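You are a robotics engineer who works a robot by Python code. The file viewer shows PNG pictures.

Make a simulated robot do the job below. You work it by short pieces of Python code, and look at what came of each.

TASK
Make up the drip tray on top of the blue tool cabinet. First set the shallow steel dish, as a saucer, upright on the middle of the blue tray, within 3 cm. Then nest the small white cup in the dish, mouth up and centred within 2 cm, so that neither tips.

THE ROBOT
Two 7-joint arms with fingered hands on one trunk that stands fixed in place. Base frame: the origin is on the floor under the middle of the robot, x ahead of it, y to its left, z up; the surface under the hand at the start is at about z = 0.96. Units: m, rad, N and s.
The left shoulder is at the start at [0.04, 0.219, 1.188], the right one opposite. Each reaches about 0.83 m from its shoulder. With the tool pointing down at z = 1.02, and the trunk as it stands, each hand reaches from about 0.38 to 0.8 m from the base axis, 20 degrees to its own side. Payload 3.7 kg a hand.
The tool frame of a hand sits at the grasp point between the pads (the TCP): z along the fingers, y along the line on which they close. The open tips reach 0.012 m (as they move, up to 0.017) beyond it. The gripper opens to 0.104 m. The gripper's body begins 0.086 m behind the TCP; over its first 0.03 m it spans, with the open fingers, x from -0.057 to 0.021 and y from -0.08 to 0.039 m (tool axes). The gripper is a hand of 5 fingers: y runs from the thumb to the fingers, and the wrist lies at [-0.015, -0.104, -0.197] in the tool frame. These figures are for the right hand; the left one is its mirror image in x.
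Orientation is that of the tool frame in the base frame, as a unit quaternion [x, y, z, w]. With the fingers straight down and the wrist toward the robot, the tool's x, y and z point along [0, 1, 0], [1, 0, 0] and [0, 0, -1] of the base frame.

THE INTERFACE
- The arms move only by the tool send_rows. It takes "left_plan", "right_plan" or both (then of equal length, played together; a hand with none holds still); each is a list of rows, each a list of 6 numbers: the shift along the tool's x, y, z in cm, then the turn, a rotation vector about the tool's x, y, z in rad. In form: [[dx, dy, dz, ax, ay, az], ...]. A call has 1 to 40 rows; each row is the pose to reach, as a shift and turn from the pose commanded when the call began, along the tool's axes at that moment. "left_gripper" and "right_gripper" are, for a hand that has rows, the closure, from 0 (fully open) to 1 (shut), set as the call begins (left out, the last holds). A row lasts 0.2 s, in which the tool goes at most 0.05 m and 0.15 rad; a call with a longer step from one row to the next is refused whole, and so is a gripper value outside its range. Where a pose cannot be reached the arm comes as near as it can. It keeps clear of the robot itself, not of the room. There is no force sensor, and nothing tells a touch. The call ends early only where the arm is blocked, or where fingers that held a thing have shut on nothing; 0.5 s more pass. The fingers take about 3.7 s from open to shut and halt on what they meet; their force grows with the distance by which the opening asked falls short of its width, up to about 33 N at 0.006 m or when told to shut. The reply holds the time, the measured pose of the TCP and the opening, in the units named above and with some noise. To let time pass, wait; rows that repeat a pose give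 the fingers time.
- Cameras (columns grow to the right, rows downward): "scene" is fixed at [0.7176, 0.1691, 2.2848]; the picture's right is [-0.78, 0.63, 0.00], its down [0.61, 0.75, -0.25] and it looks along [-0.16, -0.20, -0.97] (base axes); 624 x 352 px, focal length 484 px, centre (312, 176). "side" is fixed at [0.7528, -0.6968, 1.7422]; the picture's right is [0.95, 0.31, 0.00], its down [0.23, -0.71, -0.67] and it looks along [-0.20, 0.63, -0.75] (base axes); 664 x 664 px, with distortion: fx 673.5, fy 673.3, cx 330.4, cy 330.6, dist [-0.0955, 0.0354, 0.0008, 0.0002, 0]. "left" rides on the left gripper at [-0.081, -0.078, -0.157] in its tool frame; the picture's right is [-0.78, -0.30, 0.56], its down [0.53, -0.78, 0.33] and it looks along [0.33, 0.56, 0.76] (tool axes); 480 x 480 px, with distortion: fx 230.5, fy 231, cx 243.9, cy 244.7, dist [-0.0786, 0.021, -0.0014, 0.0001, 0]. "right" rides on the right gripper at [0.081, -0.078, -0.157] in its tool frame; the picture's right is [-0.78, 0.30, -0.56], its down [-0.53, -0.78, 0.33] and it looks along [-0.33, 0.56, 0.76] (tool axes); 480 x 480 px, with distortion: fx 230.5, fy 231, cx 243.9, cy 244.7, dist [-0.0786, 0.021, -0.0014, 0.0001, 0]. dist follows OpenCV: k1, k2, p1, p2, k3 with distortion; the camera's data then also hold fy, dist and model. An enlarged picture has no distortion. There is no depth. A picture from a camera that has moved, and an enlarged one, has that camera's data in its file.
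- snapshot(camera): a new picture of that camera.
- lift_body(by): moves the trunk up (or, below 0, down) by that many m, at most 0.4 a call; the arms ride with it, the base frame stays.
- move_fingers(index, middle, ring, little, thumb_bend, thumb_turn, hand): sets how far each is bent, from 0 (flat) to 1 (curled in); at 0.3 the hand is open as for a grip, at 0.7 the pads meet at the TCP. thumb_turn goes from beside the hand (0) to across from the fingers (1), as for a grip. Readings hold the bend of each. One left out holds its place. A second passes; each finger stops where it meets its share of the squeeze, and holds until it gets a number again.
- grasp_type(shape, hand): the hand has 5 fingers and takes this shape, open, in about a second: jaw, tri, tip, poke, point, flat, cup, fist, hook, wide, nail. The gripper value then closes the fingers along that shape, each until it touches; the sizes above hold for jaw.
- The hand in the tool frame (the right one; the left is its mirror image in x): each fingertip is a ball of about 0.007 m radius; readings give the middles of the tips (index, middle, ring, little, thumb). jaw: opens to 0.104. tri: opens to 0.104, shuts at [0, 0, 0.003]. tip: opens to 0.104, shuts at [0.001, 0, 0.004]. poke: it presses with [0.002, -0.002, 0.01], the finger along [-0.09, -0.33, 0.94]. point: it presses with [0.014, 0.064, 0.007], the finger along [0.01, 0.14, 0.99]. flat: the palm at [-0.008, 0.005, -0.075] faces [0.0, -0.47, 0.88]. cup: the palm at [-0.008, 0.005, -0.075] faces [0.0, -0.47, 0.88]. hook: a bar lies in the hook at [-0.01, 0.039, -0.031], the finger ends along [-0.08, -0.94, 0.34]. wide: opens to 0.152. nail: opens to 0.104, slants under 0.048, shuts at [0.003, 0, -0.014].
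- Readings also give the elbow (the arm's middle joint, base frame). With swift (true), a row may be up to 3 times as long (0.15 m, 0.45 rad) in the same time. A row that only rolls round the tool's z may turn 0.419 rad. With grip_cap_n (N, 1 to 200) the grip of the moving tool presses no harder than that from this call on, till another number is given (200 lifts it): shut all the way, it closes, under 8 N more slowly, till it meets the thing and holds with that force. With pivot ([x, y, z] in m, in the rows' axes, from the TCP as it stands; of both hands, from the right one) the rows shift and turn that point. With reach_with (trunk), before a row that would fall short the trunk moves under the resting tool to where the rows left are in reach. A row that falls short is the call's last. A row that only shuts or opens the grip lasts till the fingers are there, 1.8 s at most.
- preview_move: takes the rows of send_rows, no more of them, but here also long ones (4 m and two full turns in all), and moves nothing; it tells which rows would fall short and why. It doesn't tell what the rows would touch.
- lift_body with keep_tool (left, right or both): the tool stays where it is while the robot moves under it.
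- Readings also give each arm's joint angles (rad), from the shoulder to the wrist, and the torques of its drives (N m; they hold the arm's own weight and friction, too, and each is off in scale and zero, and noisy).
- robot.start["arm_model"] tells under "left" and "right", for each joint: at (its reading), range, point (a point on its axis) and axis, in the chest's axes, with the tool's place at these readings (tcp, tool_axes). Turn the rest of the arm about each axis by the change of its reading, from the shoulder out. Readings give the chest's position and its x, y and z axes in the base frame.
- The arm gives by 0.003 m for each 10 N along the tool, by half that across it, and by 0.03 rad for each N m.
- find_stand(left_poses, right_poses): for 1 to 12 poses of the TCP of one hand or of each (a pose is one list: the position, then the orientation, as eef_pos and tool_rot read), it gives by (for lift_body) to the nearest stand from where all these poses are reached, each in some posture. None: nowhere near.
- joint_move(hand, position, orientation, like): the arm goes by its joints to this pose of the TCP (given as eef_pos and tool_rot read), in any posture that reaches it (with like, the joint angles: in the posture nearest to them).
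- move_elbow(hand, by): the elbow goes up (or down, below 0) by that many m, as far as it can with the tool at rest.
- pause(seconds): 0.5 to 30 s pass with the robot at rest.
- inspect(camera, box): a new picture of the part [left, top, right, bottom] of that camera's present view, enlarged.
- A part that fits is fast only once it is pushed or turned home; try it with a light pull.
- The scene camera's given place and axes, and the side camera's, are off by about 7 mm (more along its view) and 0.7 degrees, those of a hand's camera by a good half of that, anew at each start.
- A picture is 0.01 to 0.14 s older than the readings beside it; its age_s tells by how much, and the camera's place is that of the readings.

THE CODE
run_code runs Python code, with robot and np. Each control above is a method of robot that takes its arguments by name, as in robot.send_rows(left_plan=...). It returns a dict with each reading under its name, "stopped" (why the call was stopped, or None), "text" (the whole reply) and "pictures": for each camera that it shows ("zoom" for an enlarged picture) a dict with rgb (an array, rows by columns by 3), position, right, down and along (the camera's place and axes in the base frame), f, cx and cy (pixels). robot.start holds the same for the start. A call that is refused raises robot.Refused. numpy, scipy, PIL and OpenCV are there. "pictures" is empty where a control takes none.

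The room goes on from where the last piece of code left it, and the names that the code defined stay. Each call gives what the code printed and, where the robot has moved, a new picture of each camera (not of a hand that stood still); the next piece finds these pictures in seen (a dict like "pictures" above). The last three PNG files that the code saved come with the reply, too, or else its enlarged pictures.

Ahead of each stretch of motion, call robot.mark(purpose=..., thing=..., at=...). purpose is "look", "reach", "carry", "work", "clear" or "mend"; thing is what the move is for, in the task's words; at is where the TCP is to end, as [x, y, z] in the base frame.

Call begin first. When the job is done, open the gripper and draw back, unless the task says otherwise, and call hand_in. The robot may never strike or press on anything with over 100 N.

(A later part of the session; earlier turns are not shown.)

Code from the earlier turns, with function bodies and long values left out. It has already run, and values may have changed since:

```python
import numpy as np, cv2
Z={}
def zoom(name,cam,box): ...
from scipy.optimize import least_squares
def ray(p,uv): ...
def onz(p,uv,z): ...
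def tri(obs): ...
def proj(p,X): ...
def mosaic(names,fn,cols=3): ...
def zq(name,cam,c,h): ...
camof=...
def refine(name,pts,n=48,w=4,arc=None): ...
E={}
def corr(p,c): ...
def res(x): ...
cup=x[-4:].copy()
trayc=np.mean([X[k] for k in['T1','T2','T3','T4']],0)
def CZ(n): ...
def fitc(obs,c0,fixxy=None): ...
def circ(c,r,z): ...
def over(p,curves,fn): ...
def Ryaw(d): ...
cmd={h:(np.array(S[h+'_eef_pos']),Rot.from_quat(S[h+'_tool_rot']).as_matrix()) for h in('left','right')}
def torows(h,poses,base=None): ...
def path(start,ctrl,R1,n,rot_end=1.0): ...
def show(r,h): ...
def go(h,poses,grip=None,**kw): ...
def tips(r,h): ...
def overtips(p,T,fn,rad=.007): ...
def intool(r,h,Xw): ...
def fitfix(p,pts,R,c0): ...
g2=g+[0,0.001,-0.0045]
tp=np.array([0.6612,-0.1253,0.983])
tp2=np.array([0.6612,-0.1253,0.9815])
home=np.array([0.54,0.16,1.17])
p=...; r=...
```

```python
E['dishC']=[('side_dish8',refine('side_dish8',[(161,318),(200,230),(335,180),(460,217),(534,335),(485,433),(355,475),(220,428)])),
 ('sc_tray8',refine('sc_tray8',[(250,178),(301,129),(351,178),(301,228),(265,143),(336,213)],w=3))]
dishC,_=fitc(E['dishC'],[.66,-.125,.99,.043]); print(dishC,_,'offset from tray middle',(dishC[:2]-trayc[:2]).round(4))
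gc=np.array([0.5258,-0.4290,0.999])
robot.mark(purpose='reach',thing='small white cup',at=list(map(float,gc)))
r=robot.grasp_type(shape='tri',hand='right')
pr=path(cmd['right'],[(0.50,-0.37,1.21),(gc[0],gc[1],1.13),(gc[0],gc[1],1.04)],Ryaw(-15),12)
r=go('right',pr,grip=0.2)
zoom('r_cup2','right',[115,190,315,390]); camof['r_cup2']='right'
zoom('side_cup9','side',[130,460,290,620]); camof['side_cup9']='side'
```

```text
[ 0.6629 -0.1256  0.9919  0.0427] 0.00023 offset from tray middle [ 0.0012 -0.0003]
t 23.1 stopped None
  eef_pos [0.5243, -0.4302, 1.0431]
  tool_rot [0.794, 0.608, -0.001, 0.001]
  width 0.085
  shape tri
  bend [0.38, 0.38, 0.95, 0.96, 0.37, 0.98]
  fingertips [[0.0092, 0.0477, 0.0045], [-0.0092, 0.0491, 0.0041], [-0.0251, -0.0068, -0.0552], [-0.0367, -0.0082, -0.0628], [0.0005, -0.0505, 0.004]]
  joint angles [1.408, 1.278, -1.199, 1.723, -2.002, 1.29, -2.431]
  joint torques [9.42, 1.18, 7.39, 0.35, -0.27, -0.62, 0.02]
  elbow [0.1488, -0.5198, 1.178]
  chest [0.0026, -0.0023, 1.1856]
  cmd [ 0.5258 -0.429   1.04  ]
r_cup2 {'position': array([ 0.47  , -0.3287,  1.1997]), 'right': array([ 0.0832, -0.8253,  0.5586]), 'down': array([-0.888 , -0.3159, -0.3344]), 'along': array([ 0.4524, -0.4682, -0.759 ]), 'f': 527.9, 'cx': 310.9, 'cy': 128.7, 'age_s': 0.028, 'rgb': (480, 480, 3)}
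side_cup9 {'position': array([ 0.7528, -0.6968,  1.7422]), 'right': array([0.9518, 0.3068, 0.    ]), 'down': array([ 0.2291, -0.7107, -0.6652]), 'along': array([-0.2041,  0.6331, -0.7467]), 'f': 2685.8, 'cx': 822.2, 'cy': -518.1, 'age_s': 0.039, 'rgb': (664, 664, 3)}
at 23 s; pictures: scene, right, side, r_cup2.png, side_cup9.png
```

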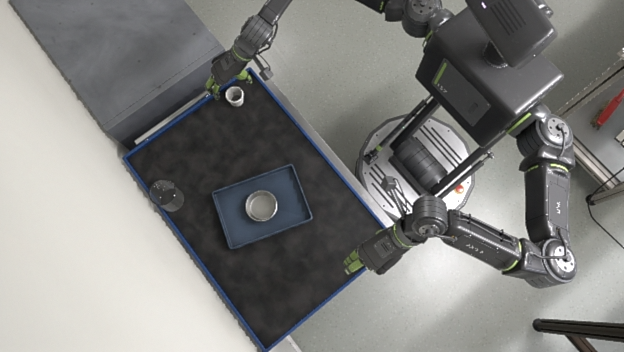

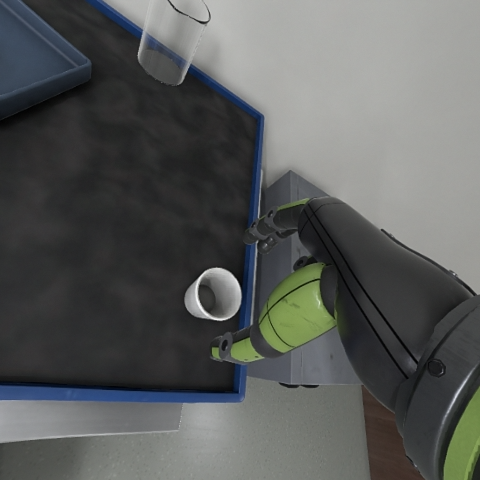

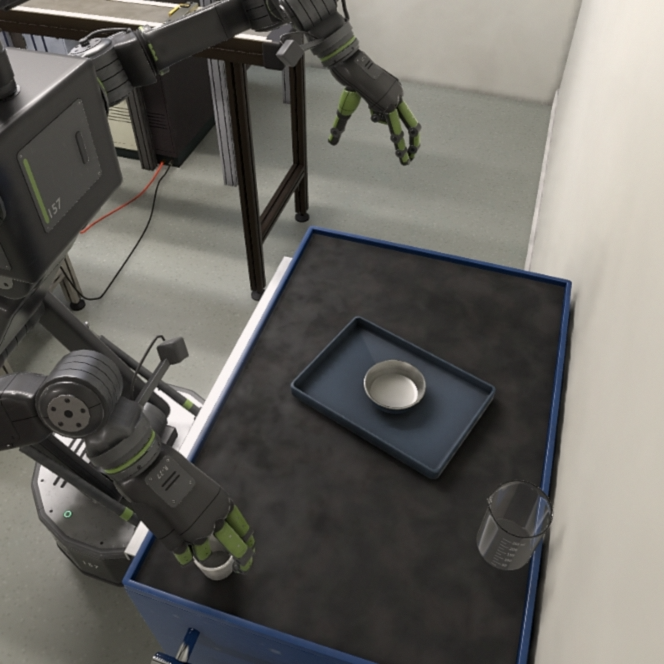

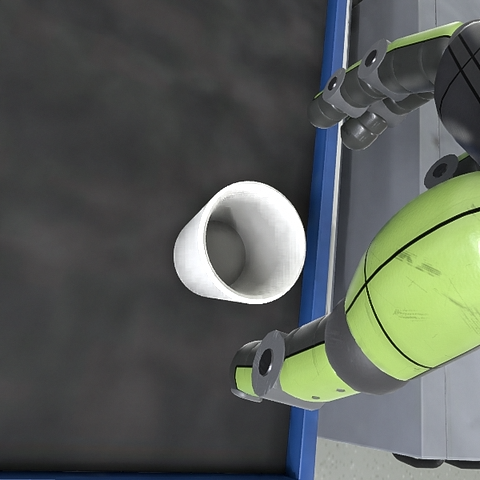

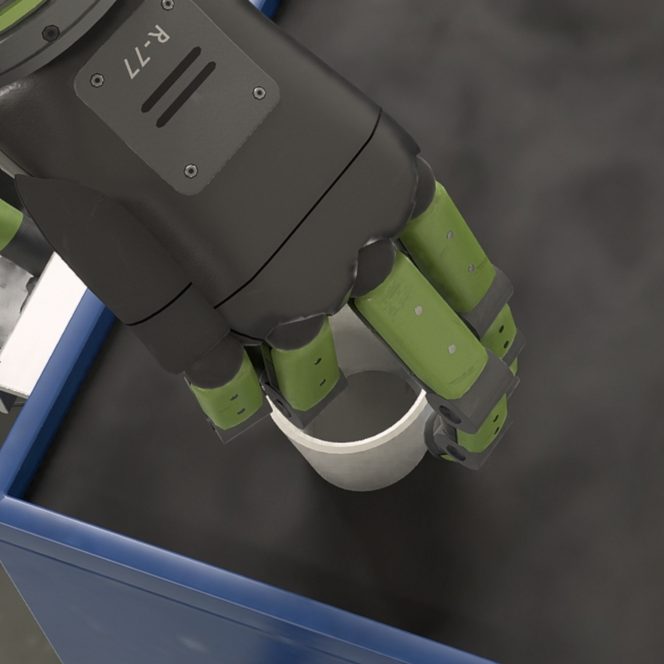

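```python
rr=r
pts=refine('r_cup2',[(200,238),(212,199),(247,181),(285,196),(306,245),(293,286),(258,304),(218,281)],arc=lambda p:p[0]>232)
c=fitfix(CZ('r_cup2'),pts,cup[3],[.526,-.429,1.005]); print(len(pts),c.round(4),intool(r,'right',c).round(4))
print(onz(CZ('r_cup2'),(253,242),cup[2]),onz(CZ('r_cup2'),(253,242),cup[2]-.003))
over(CZ('r_cup2'),[circ(cup,cup[3],cup[2]),circ(cup,.019,.964)],'o1.png')
overtips(CZ('r_cup2'),tips(r,'right'),'o2.png')
overtips(CZ('side_cup9'),tips(r,'right'),'o3.png')
```

```text
30 [ 0.5273 -0.4294  1.0047] [0.0017 0.0026 0.0384]
[ 0.52596244 -0.42815819  1.00573066] [ 0.5268041  -0.42967223  1.00273066]
[[319.4 117. ]
 [354.9 138.1]
 [478.8 256.6]
 [528.1 276.1]
 [250.4 378. ]]
[[487.7 380.6]
 [449.3 439.4]
 [210.9 278.8]
 [170.2 299.3]
 [188.7 221.5]]
at 23 s; pictures: o1.png, o2.png, o3.png
```

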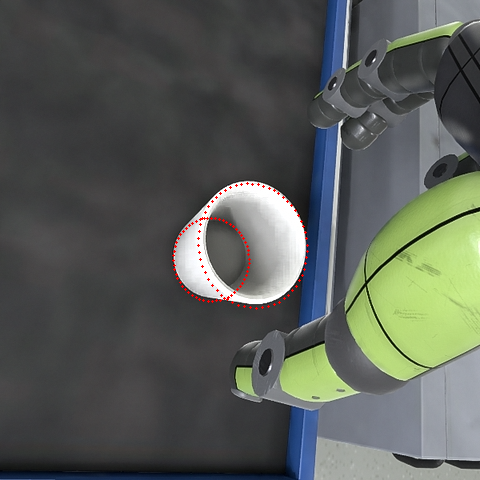

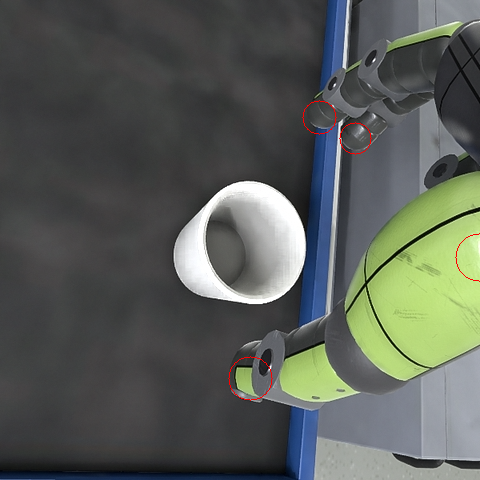

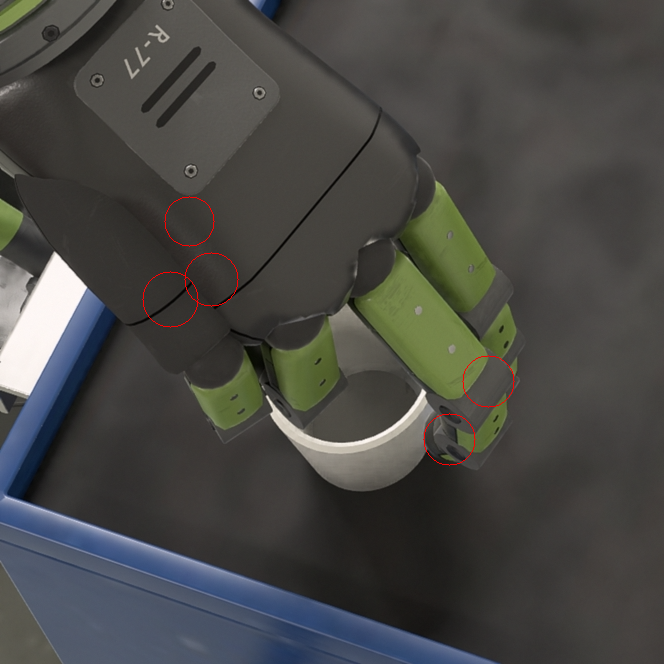

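```python
gc=np.array([0.5278,-0.4285,0.9975])
robot.mark(purpose='reach',thing='small white cup',at=list(map(float,gc)))
r=go('right',path(cmd['right'],[gc],Ryaw(-15),5))
# picture check (no motion) that the cup is still between the pads
p=robot.inspect(camera='right',box=[115,190,315,390])['pictures']['zoom']; Z['r_cup3']=p; camof['r_cup3']='right'
ring=circ([0.5265,-0.429],0.0235,1.004); uv=proj(CZ('r_cup3'),ring).round().astype(int)
px=p['rgb'][uv[:,1],uv[:,0]].astype(int); white=np.mean((px.min(1)>140)&(np.ptp(px,axis=1)<30)); print('white share on rim',white)
over(CZ('r_cup3'),[ring],'o1.png')
if white>0.55:
    r=go('right',[cmd['right']],grip=1.0,grip_cap_n=8)
    zoom('r_cup4','right',[140,200,310,370]); camof['r_cup4']='right'
    zoom('sc_cup4','scene',[200,62,270,122]); camof['sc_cup4']='scene'
```

```text
t 24.6 stopped None
  eef_pos [0.5269, -0.4285, 0.9995]
  tool_rot [0.794, 0.607, 0.0, 0.0]
  width 0.085
  shape tri
  bend [0.38, 0.38, 0.95, 0.96, 0.37, 0.98]
  fingertips [[0.0092, 0.0477, 0.0045], [-0.0092, 0.0491, 0.0041], [-0.0251, -0.0068, -0.0552], [-0.0367, -0.0082, -0.0628], [0.0005, -0.0505, 0.004]]
  joint angles [1.323, 1.285, -1.232, 1.735, -2.056, 1.189, -2.382]
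  joint torques [8.44, 1.99, 7.16, 1.12, -0.36, -0.82, 0.0]
  elbow [0.1443, -0.516, 1.1675]
  chest [0.0026, -0.0022, 1.1856]
  cmd [ 0.5278 -0.4285  0.9975]
white share on rim 1.0
t 27.5 stopped None
  eef_pos [0.5267, -0.4286, 0.9995]
  tool_rot [0.794, 0.607, -0.001, 0.001]
  width 0.0386
  shape tri
  bend [0.58, 0.58, 0.98, 0.98, 0.53, 1.0]
  fingertips [[0.0088, 0.022, 0.0039], [-0.0085, 0.0228, 0.0038], [-0.0252, -0.0079, -0.0594], [-0.0358, -0.0069, -0.0656], [-0.0001, -0.0338, 0.0034]]
  joint angles [1.323, 1.286, -1.232, 1.735, -2.056, 1.189, -2.384]
  joint torques [8.86, 1.56, 7.24, 0.47, -0.47, -0.77, 0.0]
  elbow [0.1443, -0.516, 1.1675]
  chest [0.0026, -0.0023, 1.1856]
  cmd [ 0.5278 -0.4285  0.9975]
r_cup4 {'position': array([ 0.4716, -0.3284,  1.158 ]), 'right': array([ 0.0826, -0.8248,  0.5595]), 'down': array([-0.8883, -0.3155, -0.3338]), 'along': array([ 0.4518, -0.4693, -0.7586]), 'f': 628.5, 'cx': 294.3, 'cy': 124.3, 'age_s': 0.045, 'rgb': (480, 480, 3)}
sc_cup4 {'position': array([0.7176, 0.1691, 2.2848]), 'right': array([-0.7772,  0.6292,  0.    ]), 'down': array([ 0.6085,  0.7516, -0.2547]), 'along': array([-0.1603, -0.198 , -0.967 ]), 'f': 2836.9, 'cx': 763.7, 'cy': 668.8, 'age_s': 0.03, 'rgb': (352, 624, 3)}
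at 27 s; pictures: scene, right, side, o1.png, r_cup4.png, sc_cup4.png
```

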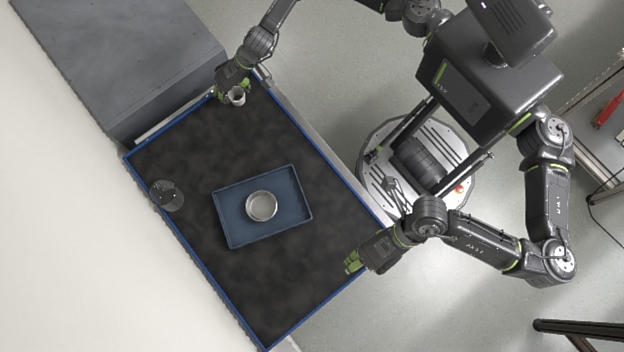

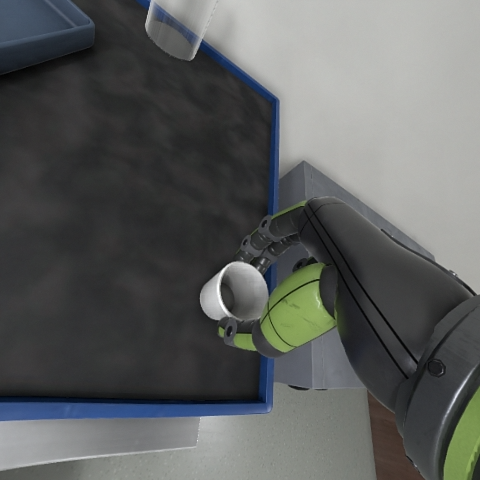

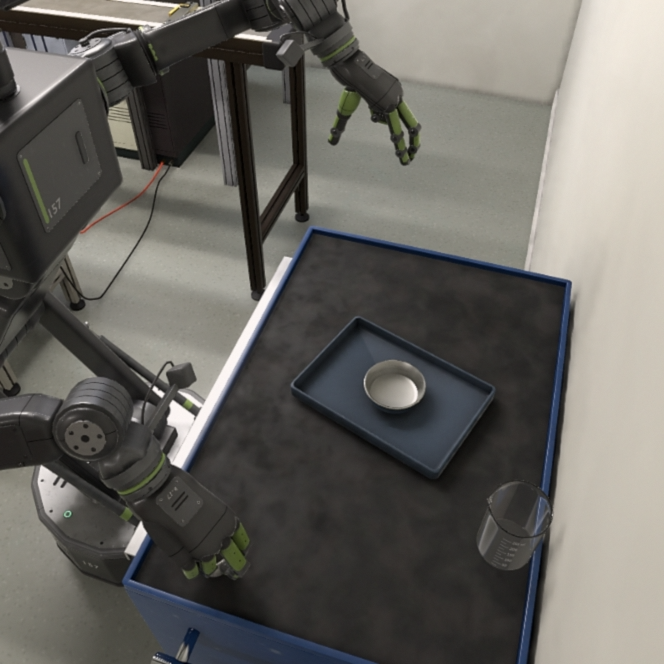

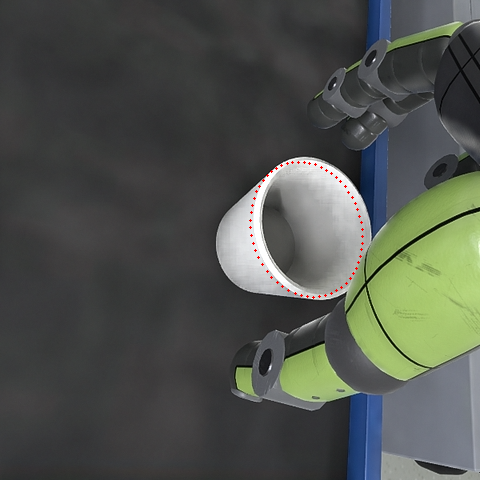

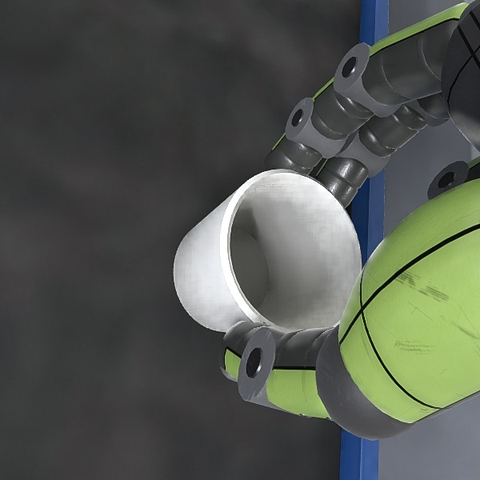

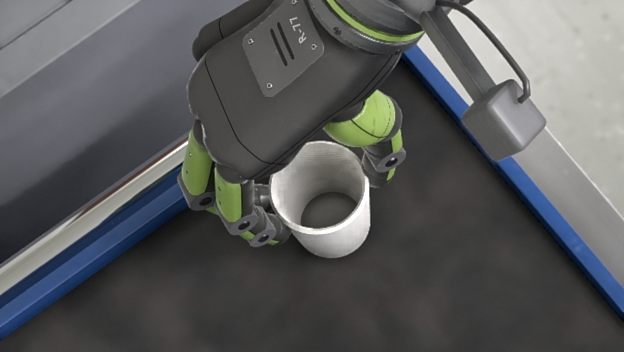

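```python
rr4=r
pc=np.array([0.668,-0.1247,1.005])
robot.mark(purpose='carry',thing='small white cup',at=list(map(float,pc)))
p=path(cmd['right'],[(gc[0],gc[1],1.035),(gc[0]+.003,gc[1]+.006,1.08),(pc[0]-.006,pc[1]-.014,1.09),(pc[0],pc[1],1.06),(pc[0],pc[1],1.04)],Ryaw(8),16)
r=go('right',p)
zoom('r_cup5','right',[140,200,310,370]); camof['r_cup5']='right'
zoom('side_dish10','side',[327,305,457,435]); camof['side_dish10']='side'
zoom('l_dish10','left',[385,60,480,170]); camof['l_dish10']='left'
```

```text
t 31.9 stopped None
  eef_pos [0.6664, -0.1235, 1.04]
  tool_rot [0.656, 0.754, -0.002, 0.001]
  width 0.0374
  shape tri
  bend [0.58, 0.58, 1.0, 1.0, 0.51, 1.0]
  fingertips [[0.0088, 0.022, 0.0039], [-0.0086, 0.0219, 0.0042], [-0.0258, -0.005, -0.0647], [-0.037, -0.0062, -0.0701], [0.0017, -0.035, 0.0029]]
  joint angles [1.51, 0.417, -1.271, 1.189, -2.1, 1.269, -2.522]
  joint torques [15.06, -0.53, 6.19, 1.29, -0.26, -0.95, -0.06]
  elbow [0.3377, -0.3309, 1.1766]
  chest [0.004, 0.0011, 1.1873]
  cmd [ 0.668  -0.1247  1.04  ]
r_cup5 {'position': array([ 0.5786, -0.0518,  1.1977]), 'right': array([ 0.4008, -0.7259,  0.5589]), 'down': array([-0.6966, -0.6378, -0.3288]), 'along': array([ 0.595 , -0.2575, -0.7613]), 'f': 628.5, 'cx': 294.3, 'cy': 124.3, 'age_s': 0.023, 'rgb': (480, 480, 3)}
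side_dish10 {'position': array([ 0.7528, -0.6968,  1.7422]), 'right': array([0.9518, 0.3068, 0.    ]), 'down': array([ 0.2291, -0.7107, -0.6652]), 'along': array([-0.2041,  0.6331, -0.7467]), 'f': 3421.2, 'cx': 17.4, 'cy': 130.7, 'age_s': 0.034, 'rgb': (664, 664, 3)}
l_dish10 {'position': array([0.4545, 0.0869, 1.3248]), 'right': array([-0.3604, -0.7487, -0.5564]), 'down': array([-0.7248,  0.6002, -0.3384]), 'along': array([ 0.5873,  0.2814, -0.7589]), 'f': 917.2, 'cx': -556.0, 'cy': 786.3, 'age_s': 0.038, 'rgb': (480, 480, 3)}
at 32 s; pictures: scene, right, side, r_cup5.png, side_dish10.png, l_dish10.png
```

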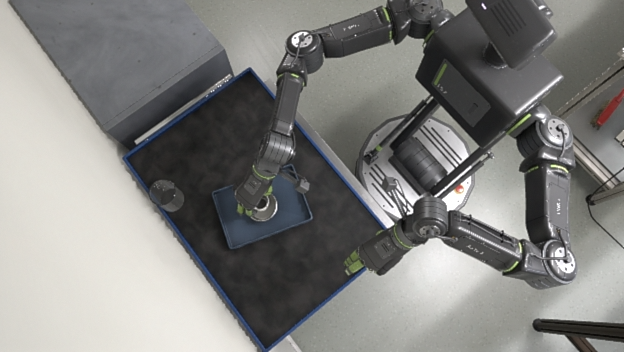

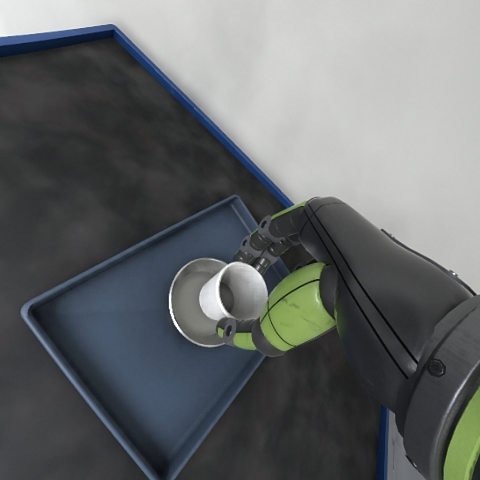

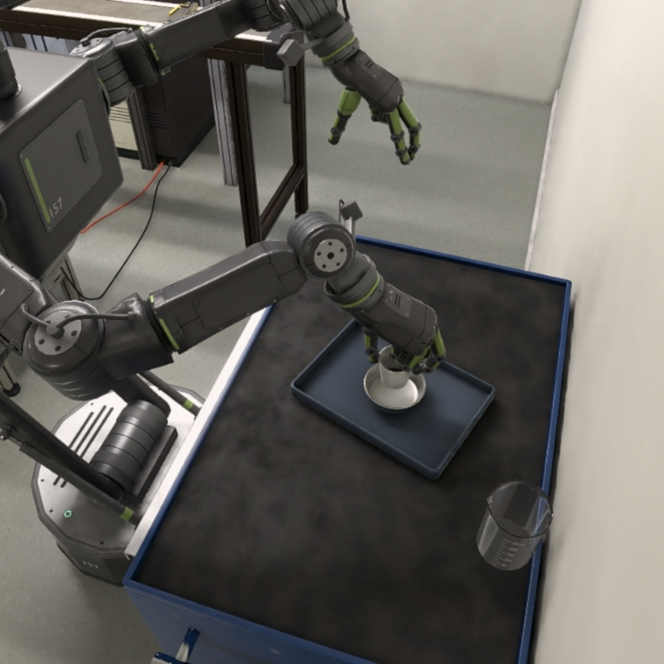

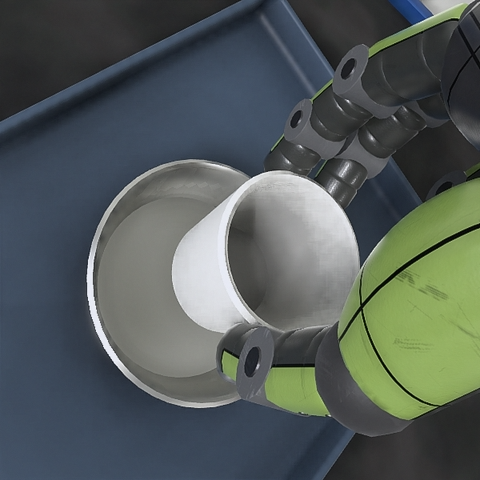

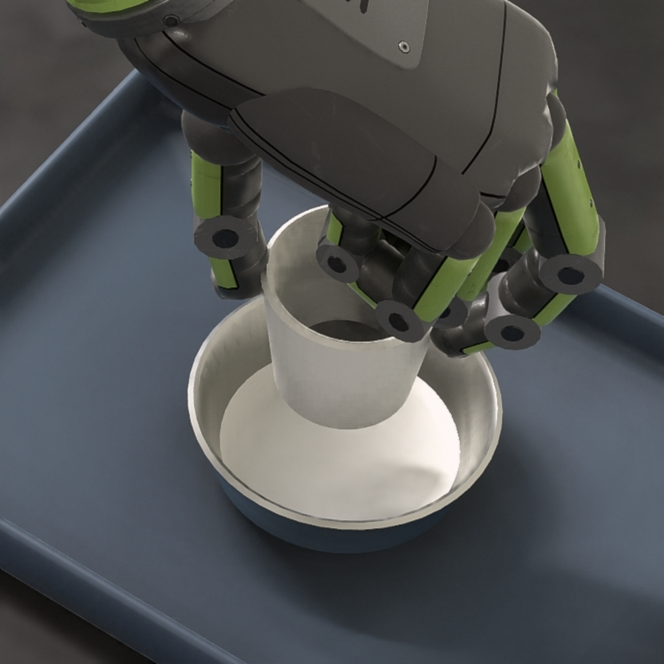

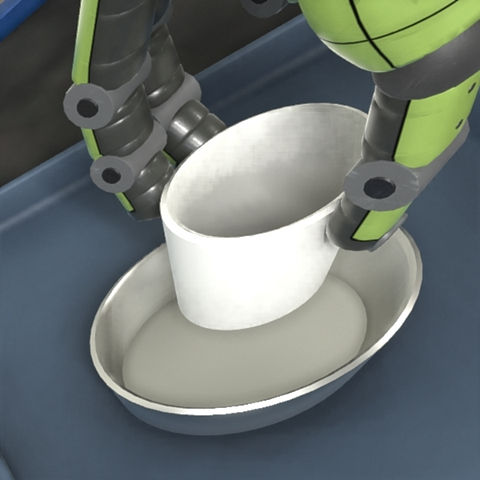

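```python
def fitR(obs,R,c0):
    f=lambda c:[np.linalg.norm(onz(CZ(n),uv,c[2])[:2]-c[:2])-R for n,pts in obs for uv in pts]
    s=least_squares(f,c0,x_scale=.01); return s.x.round(4),np.std(s.fun).round(5)
print('cup base',fitR([('side_dish10',[(278,388),(305,418),(345,429),(385,419),(408,397)]),('l_dish10',[(182,313),(200,325),(230,329),(270,321),(305,300)]),('r_cup5',[(172,272),(180,242),(182,305),(210,329)])],.0191,[.66,-.125,1.0]))
print('dish floor',fitR([('side_dish10',[(220,445),(235,395),(268,366),(440,398),(460,450)]),('l_dish10',[(123,368),(140,330),(172,302),(350,286),(367,315),(355,352)]),('r_cup5',[(98,275),(115,228),(175,197),(115,335),(180,377)])],.0334,[.66,-.125,.97]))
print('dish rim',fitR([('side_dish10',[(188,400),(215,328),(503,412),(460,495),(350,528),(235,487)]),('l_dish10',[(90,343),(120,280),(200,415),(320,388),(400,322),(423,268)]),('r_cup5',[(87,280),(112,203),(190,159),(112,356),(200,407)])],.0428,[.66,-.125,.99]))
```

```text
cup base (array([ 0.6619, -0.1245,  1.0027]), np.float64(0.00112))
dish floor (array([ 0.6632, -0.125 ,  0.9699]), np.float64(0.00139))
dish rim (array([ 0.6629, -0.1243,  0.9899]), np.float64(0.00129))
at 32 s; pictures: none, as the robot has not moved
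```

```python
pc2=np.array([0.6688,-0.1249,1.0057])
robot.mark(purpose='carry',thing='small white cup',at=list(map(float,pc2)))
r=go('right',path(cmd['right'],[pc2],Ryaw(8),6))
zoom('r_cup6','right',[140,200,310,370]); camof['r_cup6']='right'
zoom('side_dish11','side',[327,305,457,435]); camof['side_dish11']='side'
zoom('l_dish11','left',[385,60,480,170]); camof['l_dish11']='left'
```

```text
t 33.5 stopped None
  eef_pos [0.6666, -0.1246, 1.0067]
  tool_rot [0.657, 0.754, -0.002, 0.001]
  width 0.0374
  shape tri
  bend [0.58, 0.58, 1.0, 1.0, 0.51, 1.0]
  fingertips [[0.0088, 0.022, 0.0039], [-0.0086, 0.0219, 0.0042], [-0.0258, -0.005, -0.0647], [-0.037, -0.0062, -0.0701], [-0.0003, -0.0347, 0.0026]]
  joint angles [1.457, 0.426, -1.293, 1.194, -2.129, 1.213, -2.506]
  joint torques [14.04, -0.72, 5.01, 0.49, -0.2, -0.57, -0.07]
  elbow [0.3395, -0.3319, 1.1615]
  chest [0.0027, 0.0009, 1.1867]
  cmd [ 0.6688 -0.1249  1.0057]
r_cup6 {'position': array([ 0.5789, -0.0537,  1.1653]), 'right': array([ 0.3991, -0.7269,  0.5589]), 'down': array([-0.6971, -0.6365, -0.3301]), 'along': array([ 0.5957, -0.2578, -0.7607]), 'f': 628.5, 'cx': 294.3, 'cy': 124.3, 'age_s': 0.026, 'rgb': (480, 480, 3)}
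side_dish11 {'position': array([ 0.7528, -0.6968,  1.7422]), 'right': array([0.9518, 0.3068, 0.    ]), 'down': array([ 0.2291, -0.7107, -0.6652]), 'along': array([-0.2041,  0.6331, -0.7467]), 'f': 3421.2, 'cx': 17.4, 'cy': 130.7, 'age_s': 0.037, 'rgb': (664, 664, 3)}
l_dish11 {'position': array([0.454 , 0.0872, 1.325 ]), 'right': array([-0.36  , -0.7488, -0.5565]), 'down': array([-0.7246,  0.6001, -0.3388]), 'along': array([ 0.5877,  0.2813, -0.7586]), 'f': 917.2, 'cx': -556.0, 'cy': 786.3, 'age_s': 0.042, 'rgb': (480, 480, 3)}
at 33 s; pictures: scene, right, side, r_cup6.png, side_dish11.png, l_dish11.png
```

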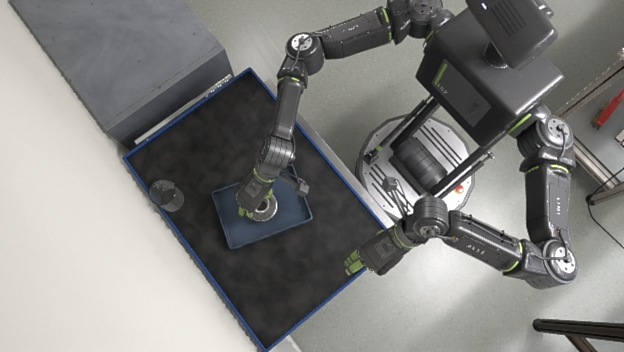

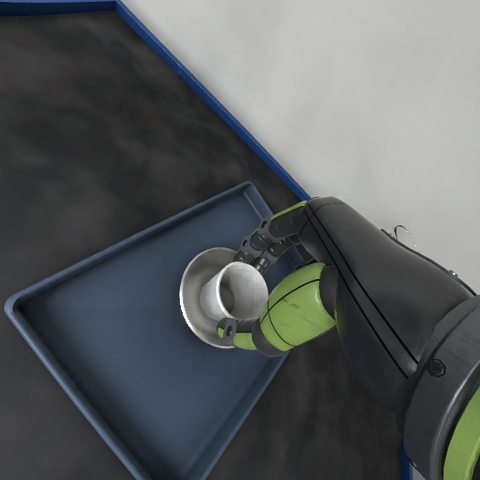

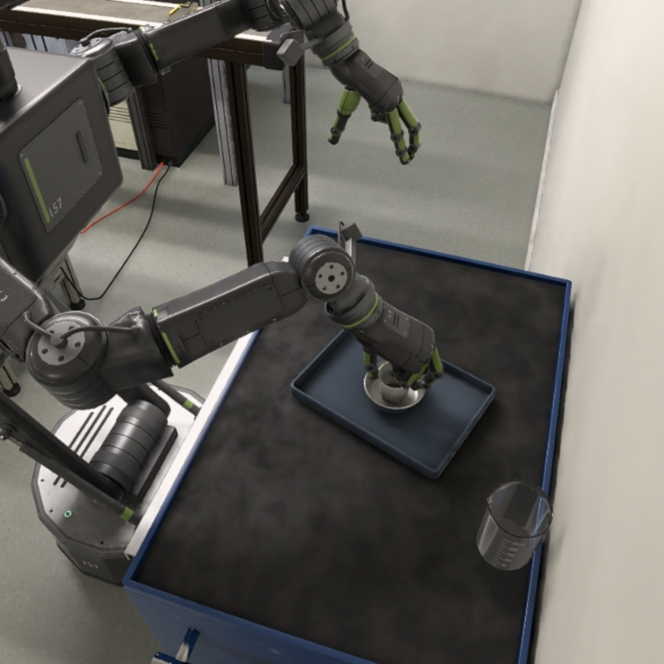

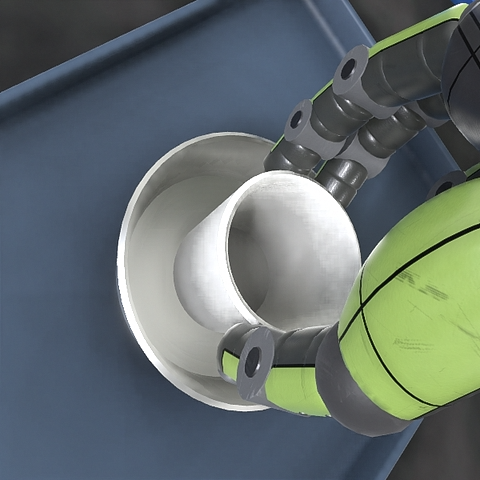

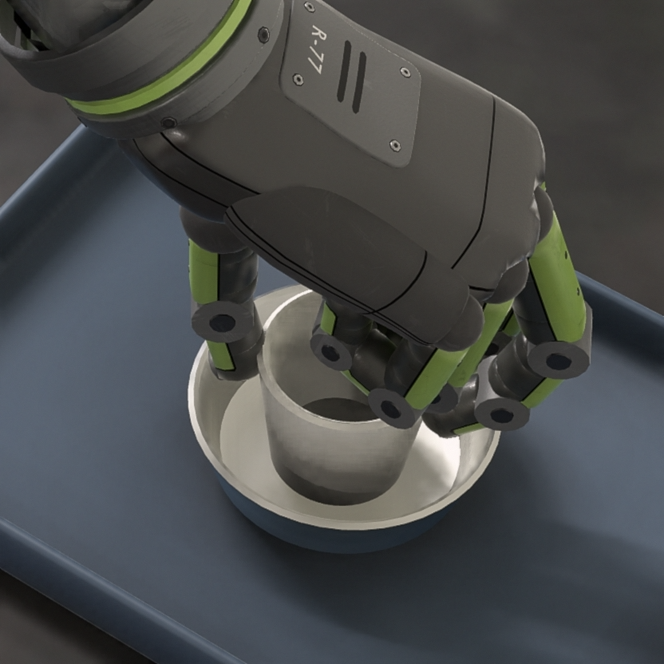

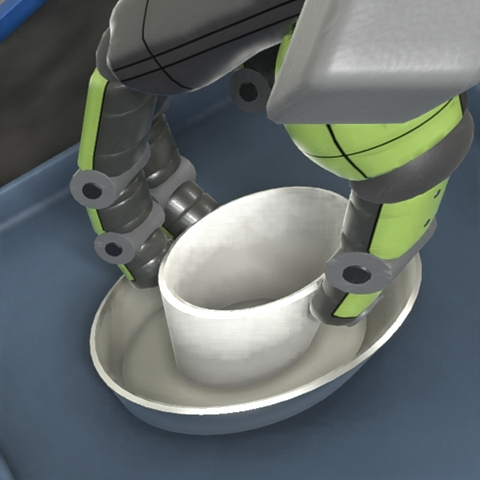

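```python
homeR=np.array([0.53,-0.27,1.18])
robot.mark(purpose='clear',thing='small white cup',at=list(map(float,homeR)))
r=go('right',[cmd['right']],grip=0.33)
if r['right_width']>0.062:
    p=path(cmd['right'],[(pc2[0],pc2[1],1.05),(pc2[0],pc2[1],1.095),(0.61,-0.19,1.16),homeR],Ryaw(0),12)
    r=go('right',p,grip=0.0)
zoom('side_fin','side',[337,325,447,435]); camof['side_fin']='side'
zoom('sc_fin','scene',[221,176,301,236]); camof['sc_fin']='scene'
zoom('l_fin','left',[385,70,480,170]); camof['l_fin']='left'
```

```text
t 34.8 stopped None
  eef_pos [0.6669, -0.124, 1.0061]
  tool_rot [0.657, 0.754, -0.003, 0.001]
  width 0.0717
  shape tri
  bend [0.43, 0.43, 0.97, 0.97, 0.41, 0.99]
  fingertips [[0.0096, 0.0425, 0.0043], [-0.0087, 0.0422, 0.0043], [-0.0253, -0.0069, -0.0578], [-0.0373, -0.0074, -0.0633], [-0.0004, -0.0431, 0.0031]]
  joint angles [1.456, 0.428, -1.293, 1.196, -2.131, 1.211, -2.505]
  joint torques [14.58, 0.1, 6.11, 1.71, -0.42, -0.9, -0.06]
  elbow [0.334, -0.33, 1.159]
  chest [0.0051, 0.0012, 1.1882]
  cmd [ 0.6688 -0.1249  1.0057]
t 38.2 stopped None
  eef_pos [0.5266, -0.2692, 1.1813]
  tool_rot [0.707, 0.708, -0.002, 0.002]
  width 0.0969
  shape tri
  bend [0.31, 0.3, 0.95, 0.96, 0.34, 0.97]
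  fingertips [[0.0088, 0.0572, 0.003], [-0.0092, 0.0584, 0.0041], [-0.0256, -0.0075, -0.0557], [-0.0363, -0.0075, -0.0621], [0.0001, -0.0588, 0.0013]]
  joint angles [1.719, 0.922, -1.126, 1.717, -1.862, 1.649, -2.428]
  joint torques [11.07, -1.55, 6.17, -0.71, -0.46, -0.72, -0.01]
  elbow [0.2453, -0.4623, 1.2267]
  chest [0.0029, -0.0011, 1.1879]
  cmd [ 0.53 -0.27  1.18]
side_fin {'position': array([ 0.7528, -0.6968,  1.7422]), 'right': array([0.9518, 0.3068, 0.    ]), 'down': array([ 0.2291, -0.7107, -0.6652]), 'along': array([-0.2041,  0.6331, -0.7467]), 'f': 4045.1, 'cx': -39.9, 'cy': 33.7, 'age_s': 0.049, 'rgb': (664, 664, 3)}
sc_fin {'position': array([0.7176, 0.1691, 2.2848]), 'right': array([-0.7772,  0.6292,  0.    ]), 'down': array([ 0.6085,  0.7516, -0.2547]), 'along': array([-0.1603, -0.198 , -0.967 ]), 'f': 2836.9, 'cx': 611.2, 'cy': 0.0, 'age_s': 0.024, 'rgb': (352, 624, 3)}
l_fin {'position': array([0.4543, 0.0863, 1.3262]), 'right': array([-0.3591, -0.747 , -0.5595]), 'down': array([-0.7248,  0.6009, -0.3371]), 'along': array([ 0.588 ,  0.2845, -0.7572]), 'f': 1005.8, 'cx': -633.1, 'cy': 815.9, 'age_s': 0.026, 'rgb': (480, 480, 3)}
at 39 s; pictures: scene, right, side, side_fin.png, sc_fin.png, l_fin.png
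```

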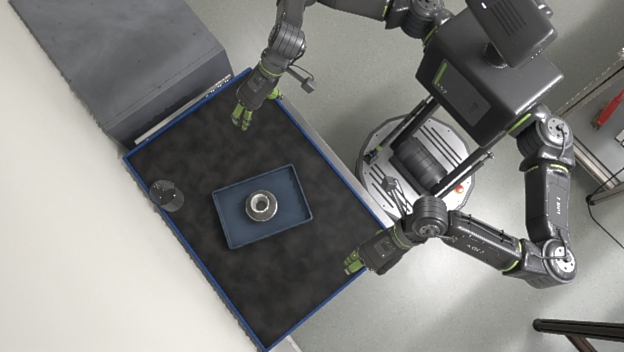

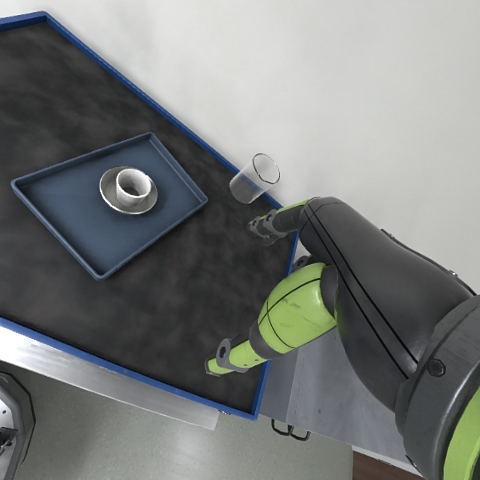

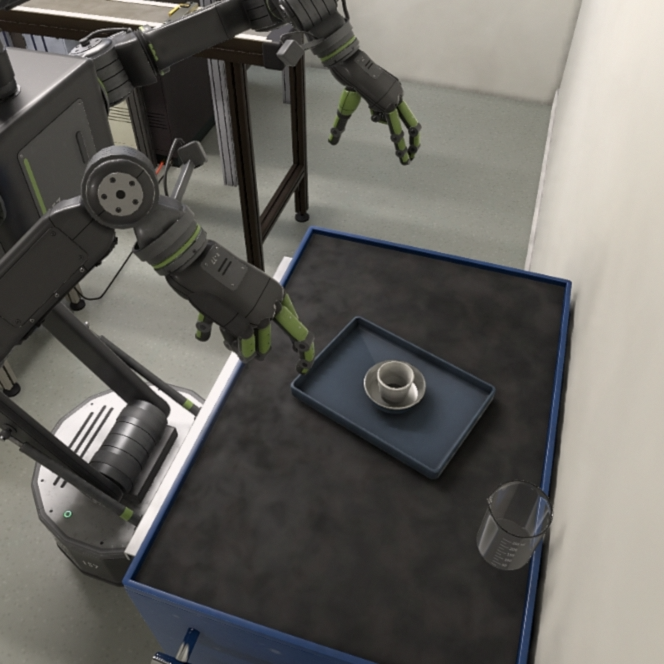

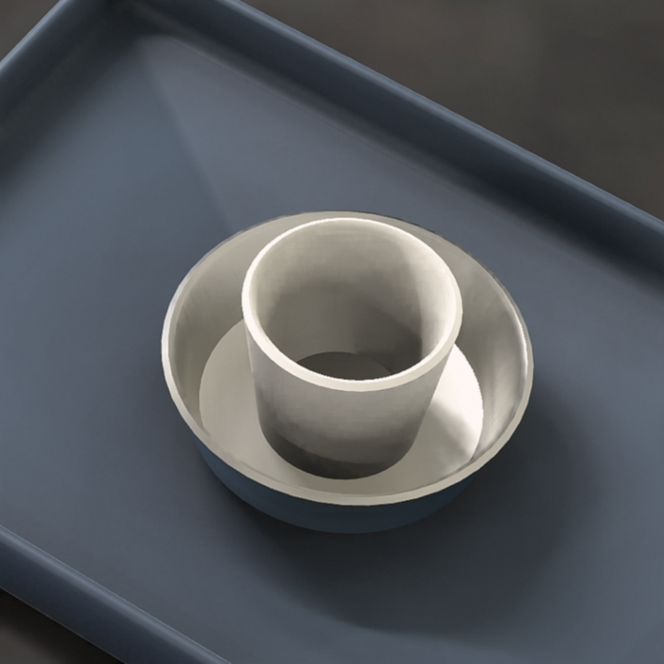

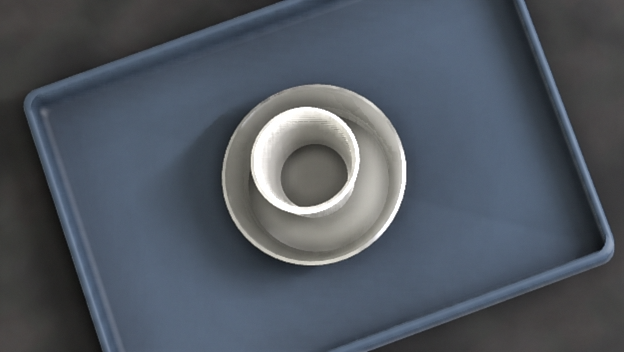

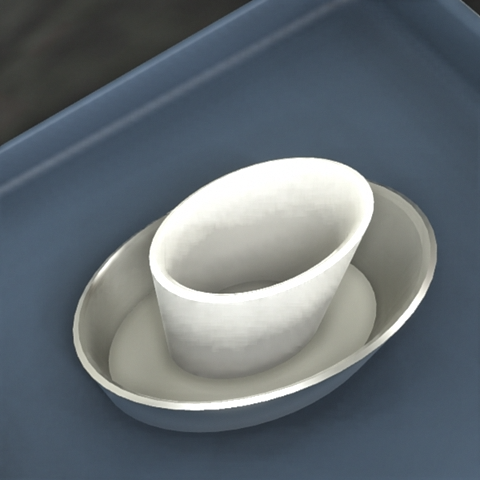

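```python
d,e=fitc([('side_fin',[(161,348),(200,260),(460,247),(534,365),(485,463),(355,505),(220,458)]),('sc_fin',[(222,175),(314,84),(406,175),(314,265)])],[.66,-.125,.99,.043])
c,e2=fitc([('side_fin',[(243,298),(350,217),(462,307),(350,389),(275,240),(432,247)]),('sc_fin',[(251,160),(305,107),(359,160),(305,214)])],[.66,-.125,1.01,.025])
print('dish',d,e,'cup',c,e2)
print('dish-tray',np.linalg.norm(d[:2]-trayc[:2]).round(4),'cup-dish',np.linalg.norm(d[:2]-c[:2]).round(4))
```

```text
dish [ 0.663  -0.1253  0.9918  0.0428] 0.00014 cup [ 0.6633 -0.1279  1.0141  0.0248] 0.00016
dish-tray 0.0013 cup-dish 0.0026
at 39 s; pictures: none, as the robot has not moved
```

Request:
hand_in()

```text
Handed in.
```

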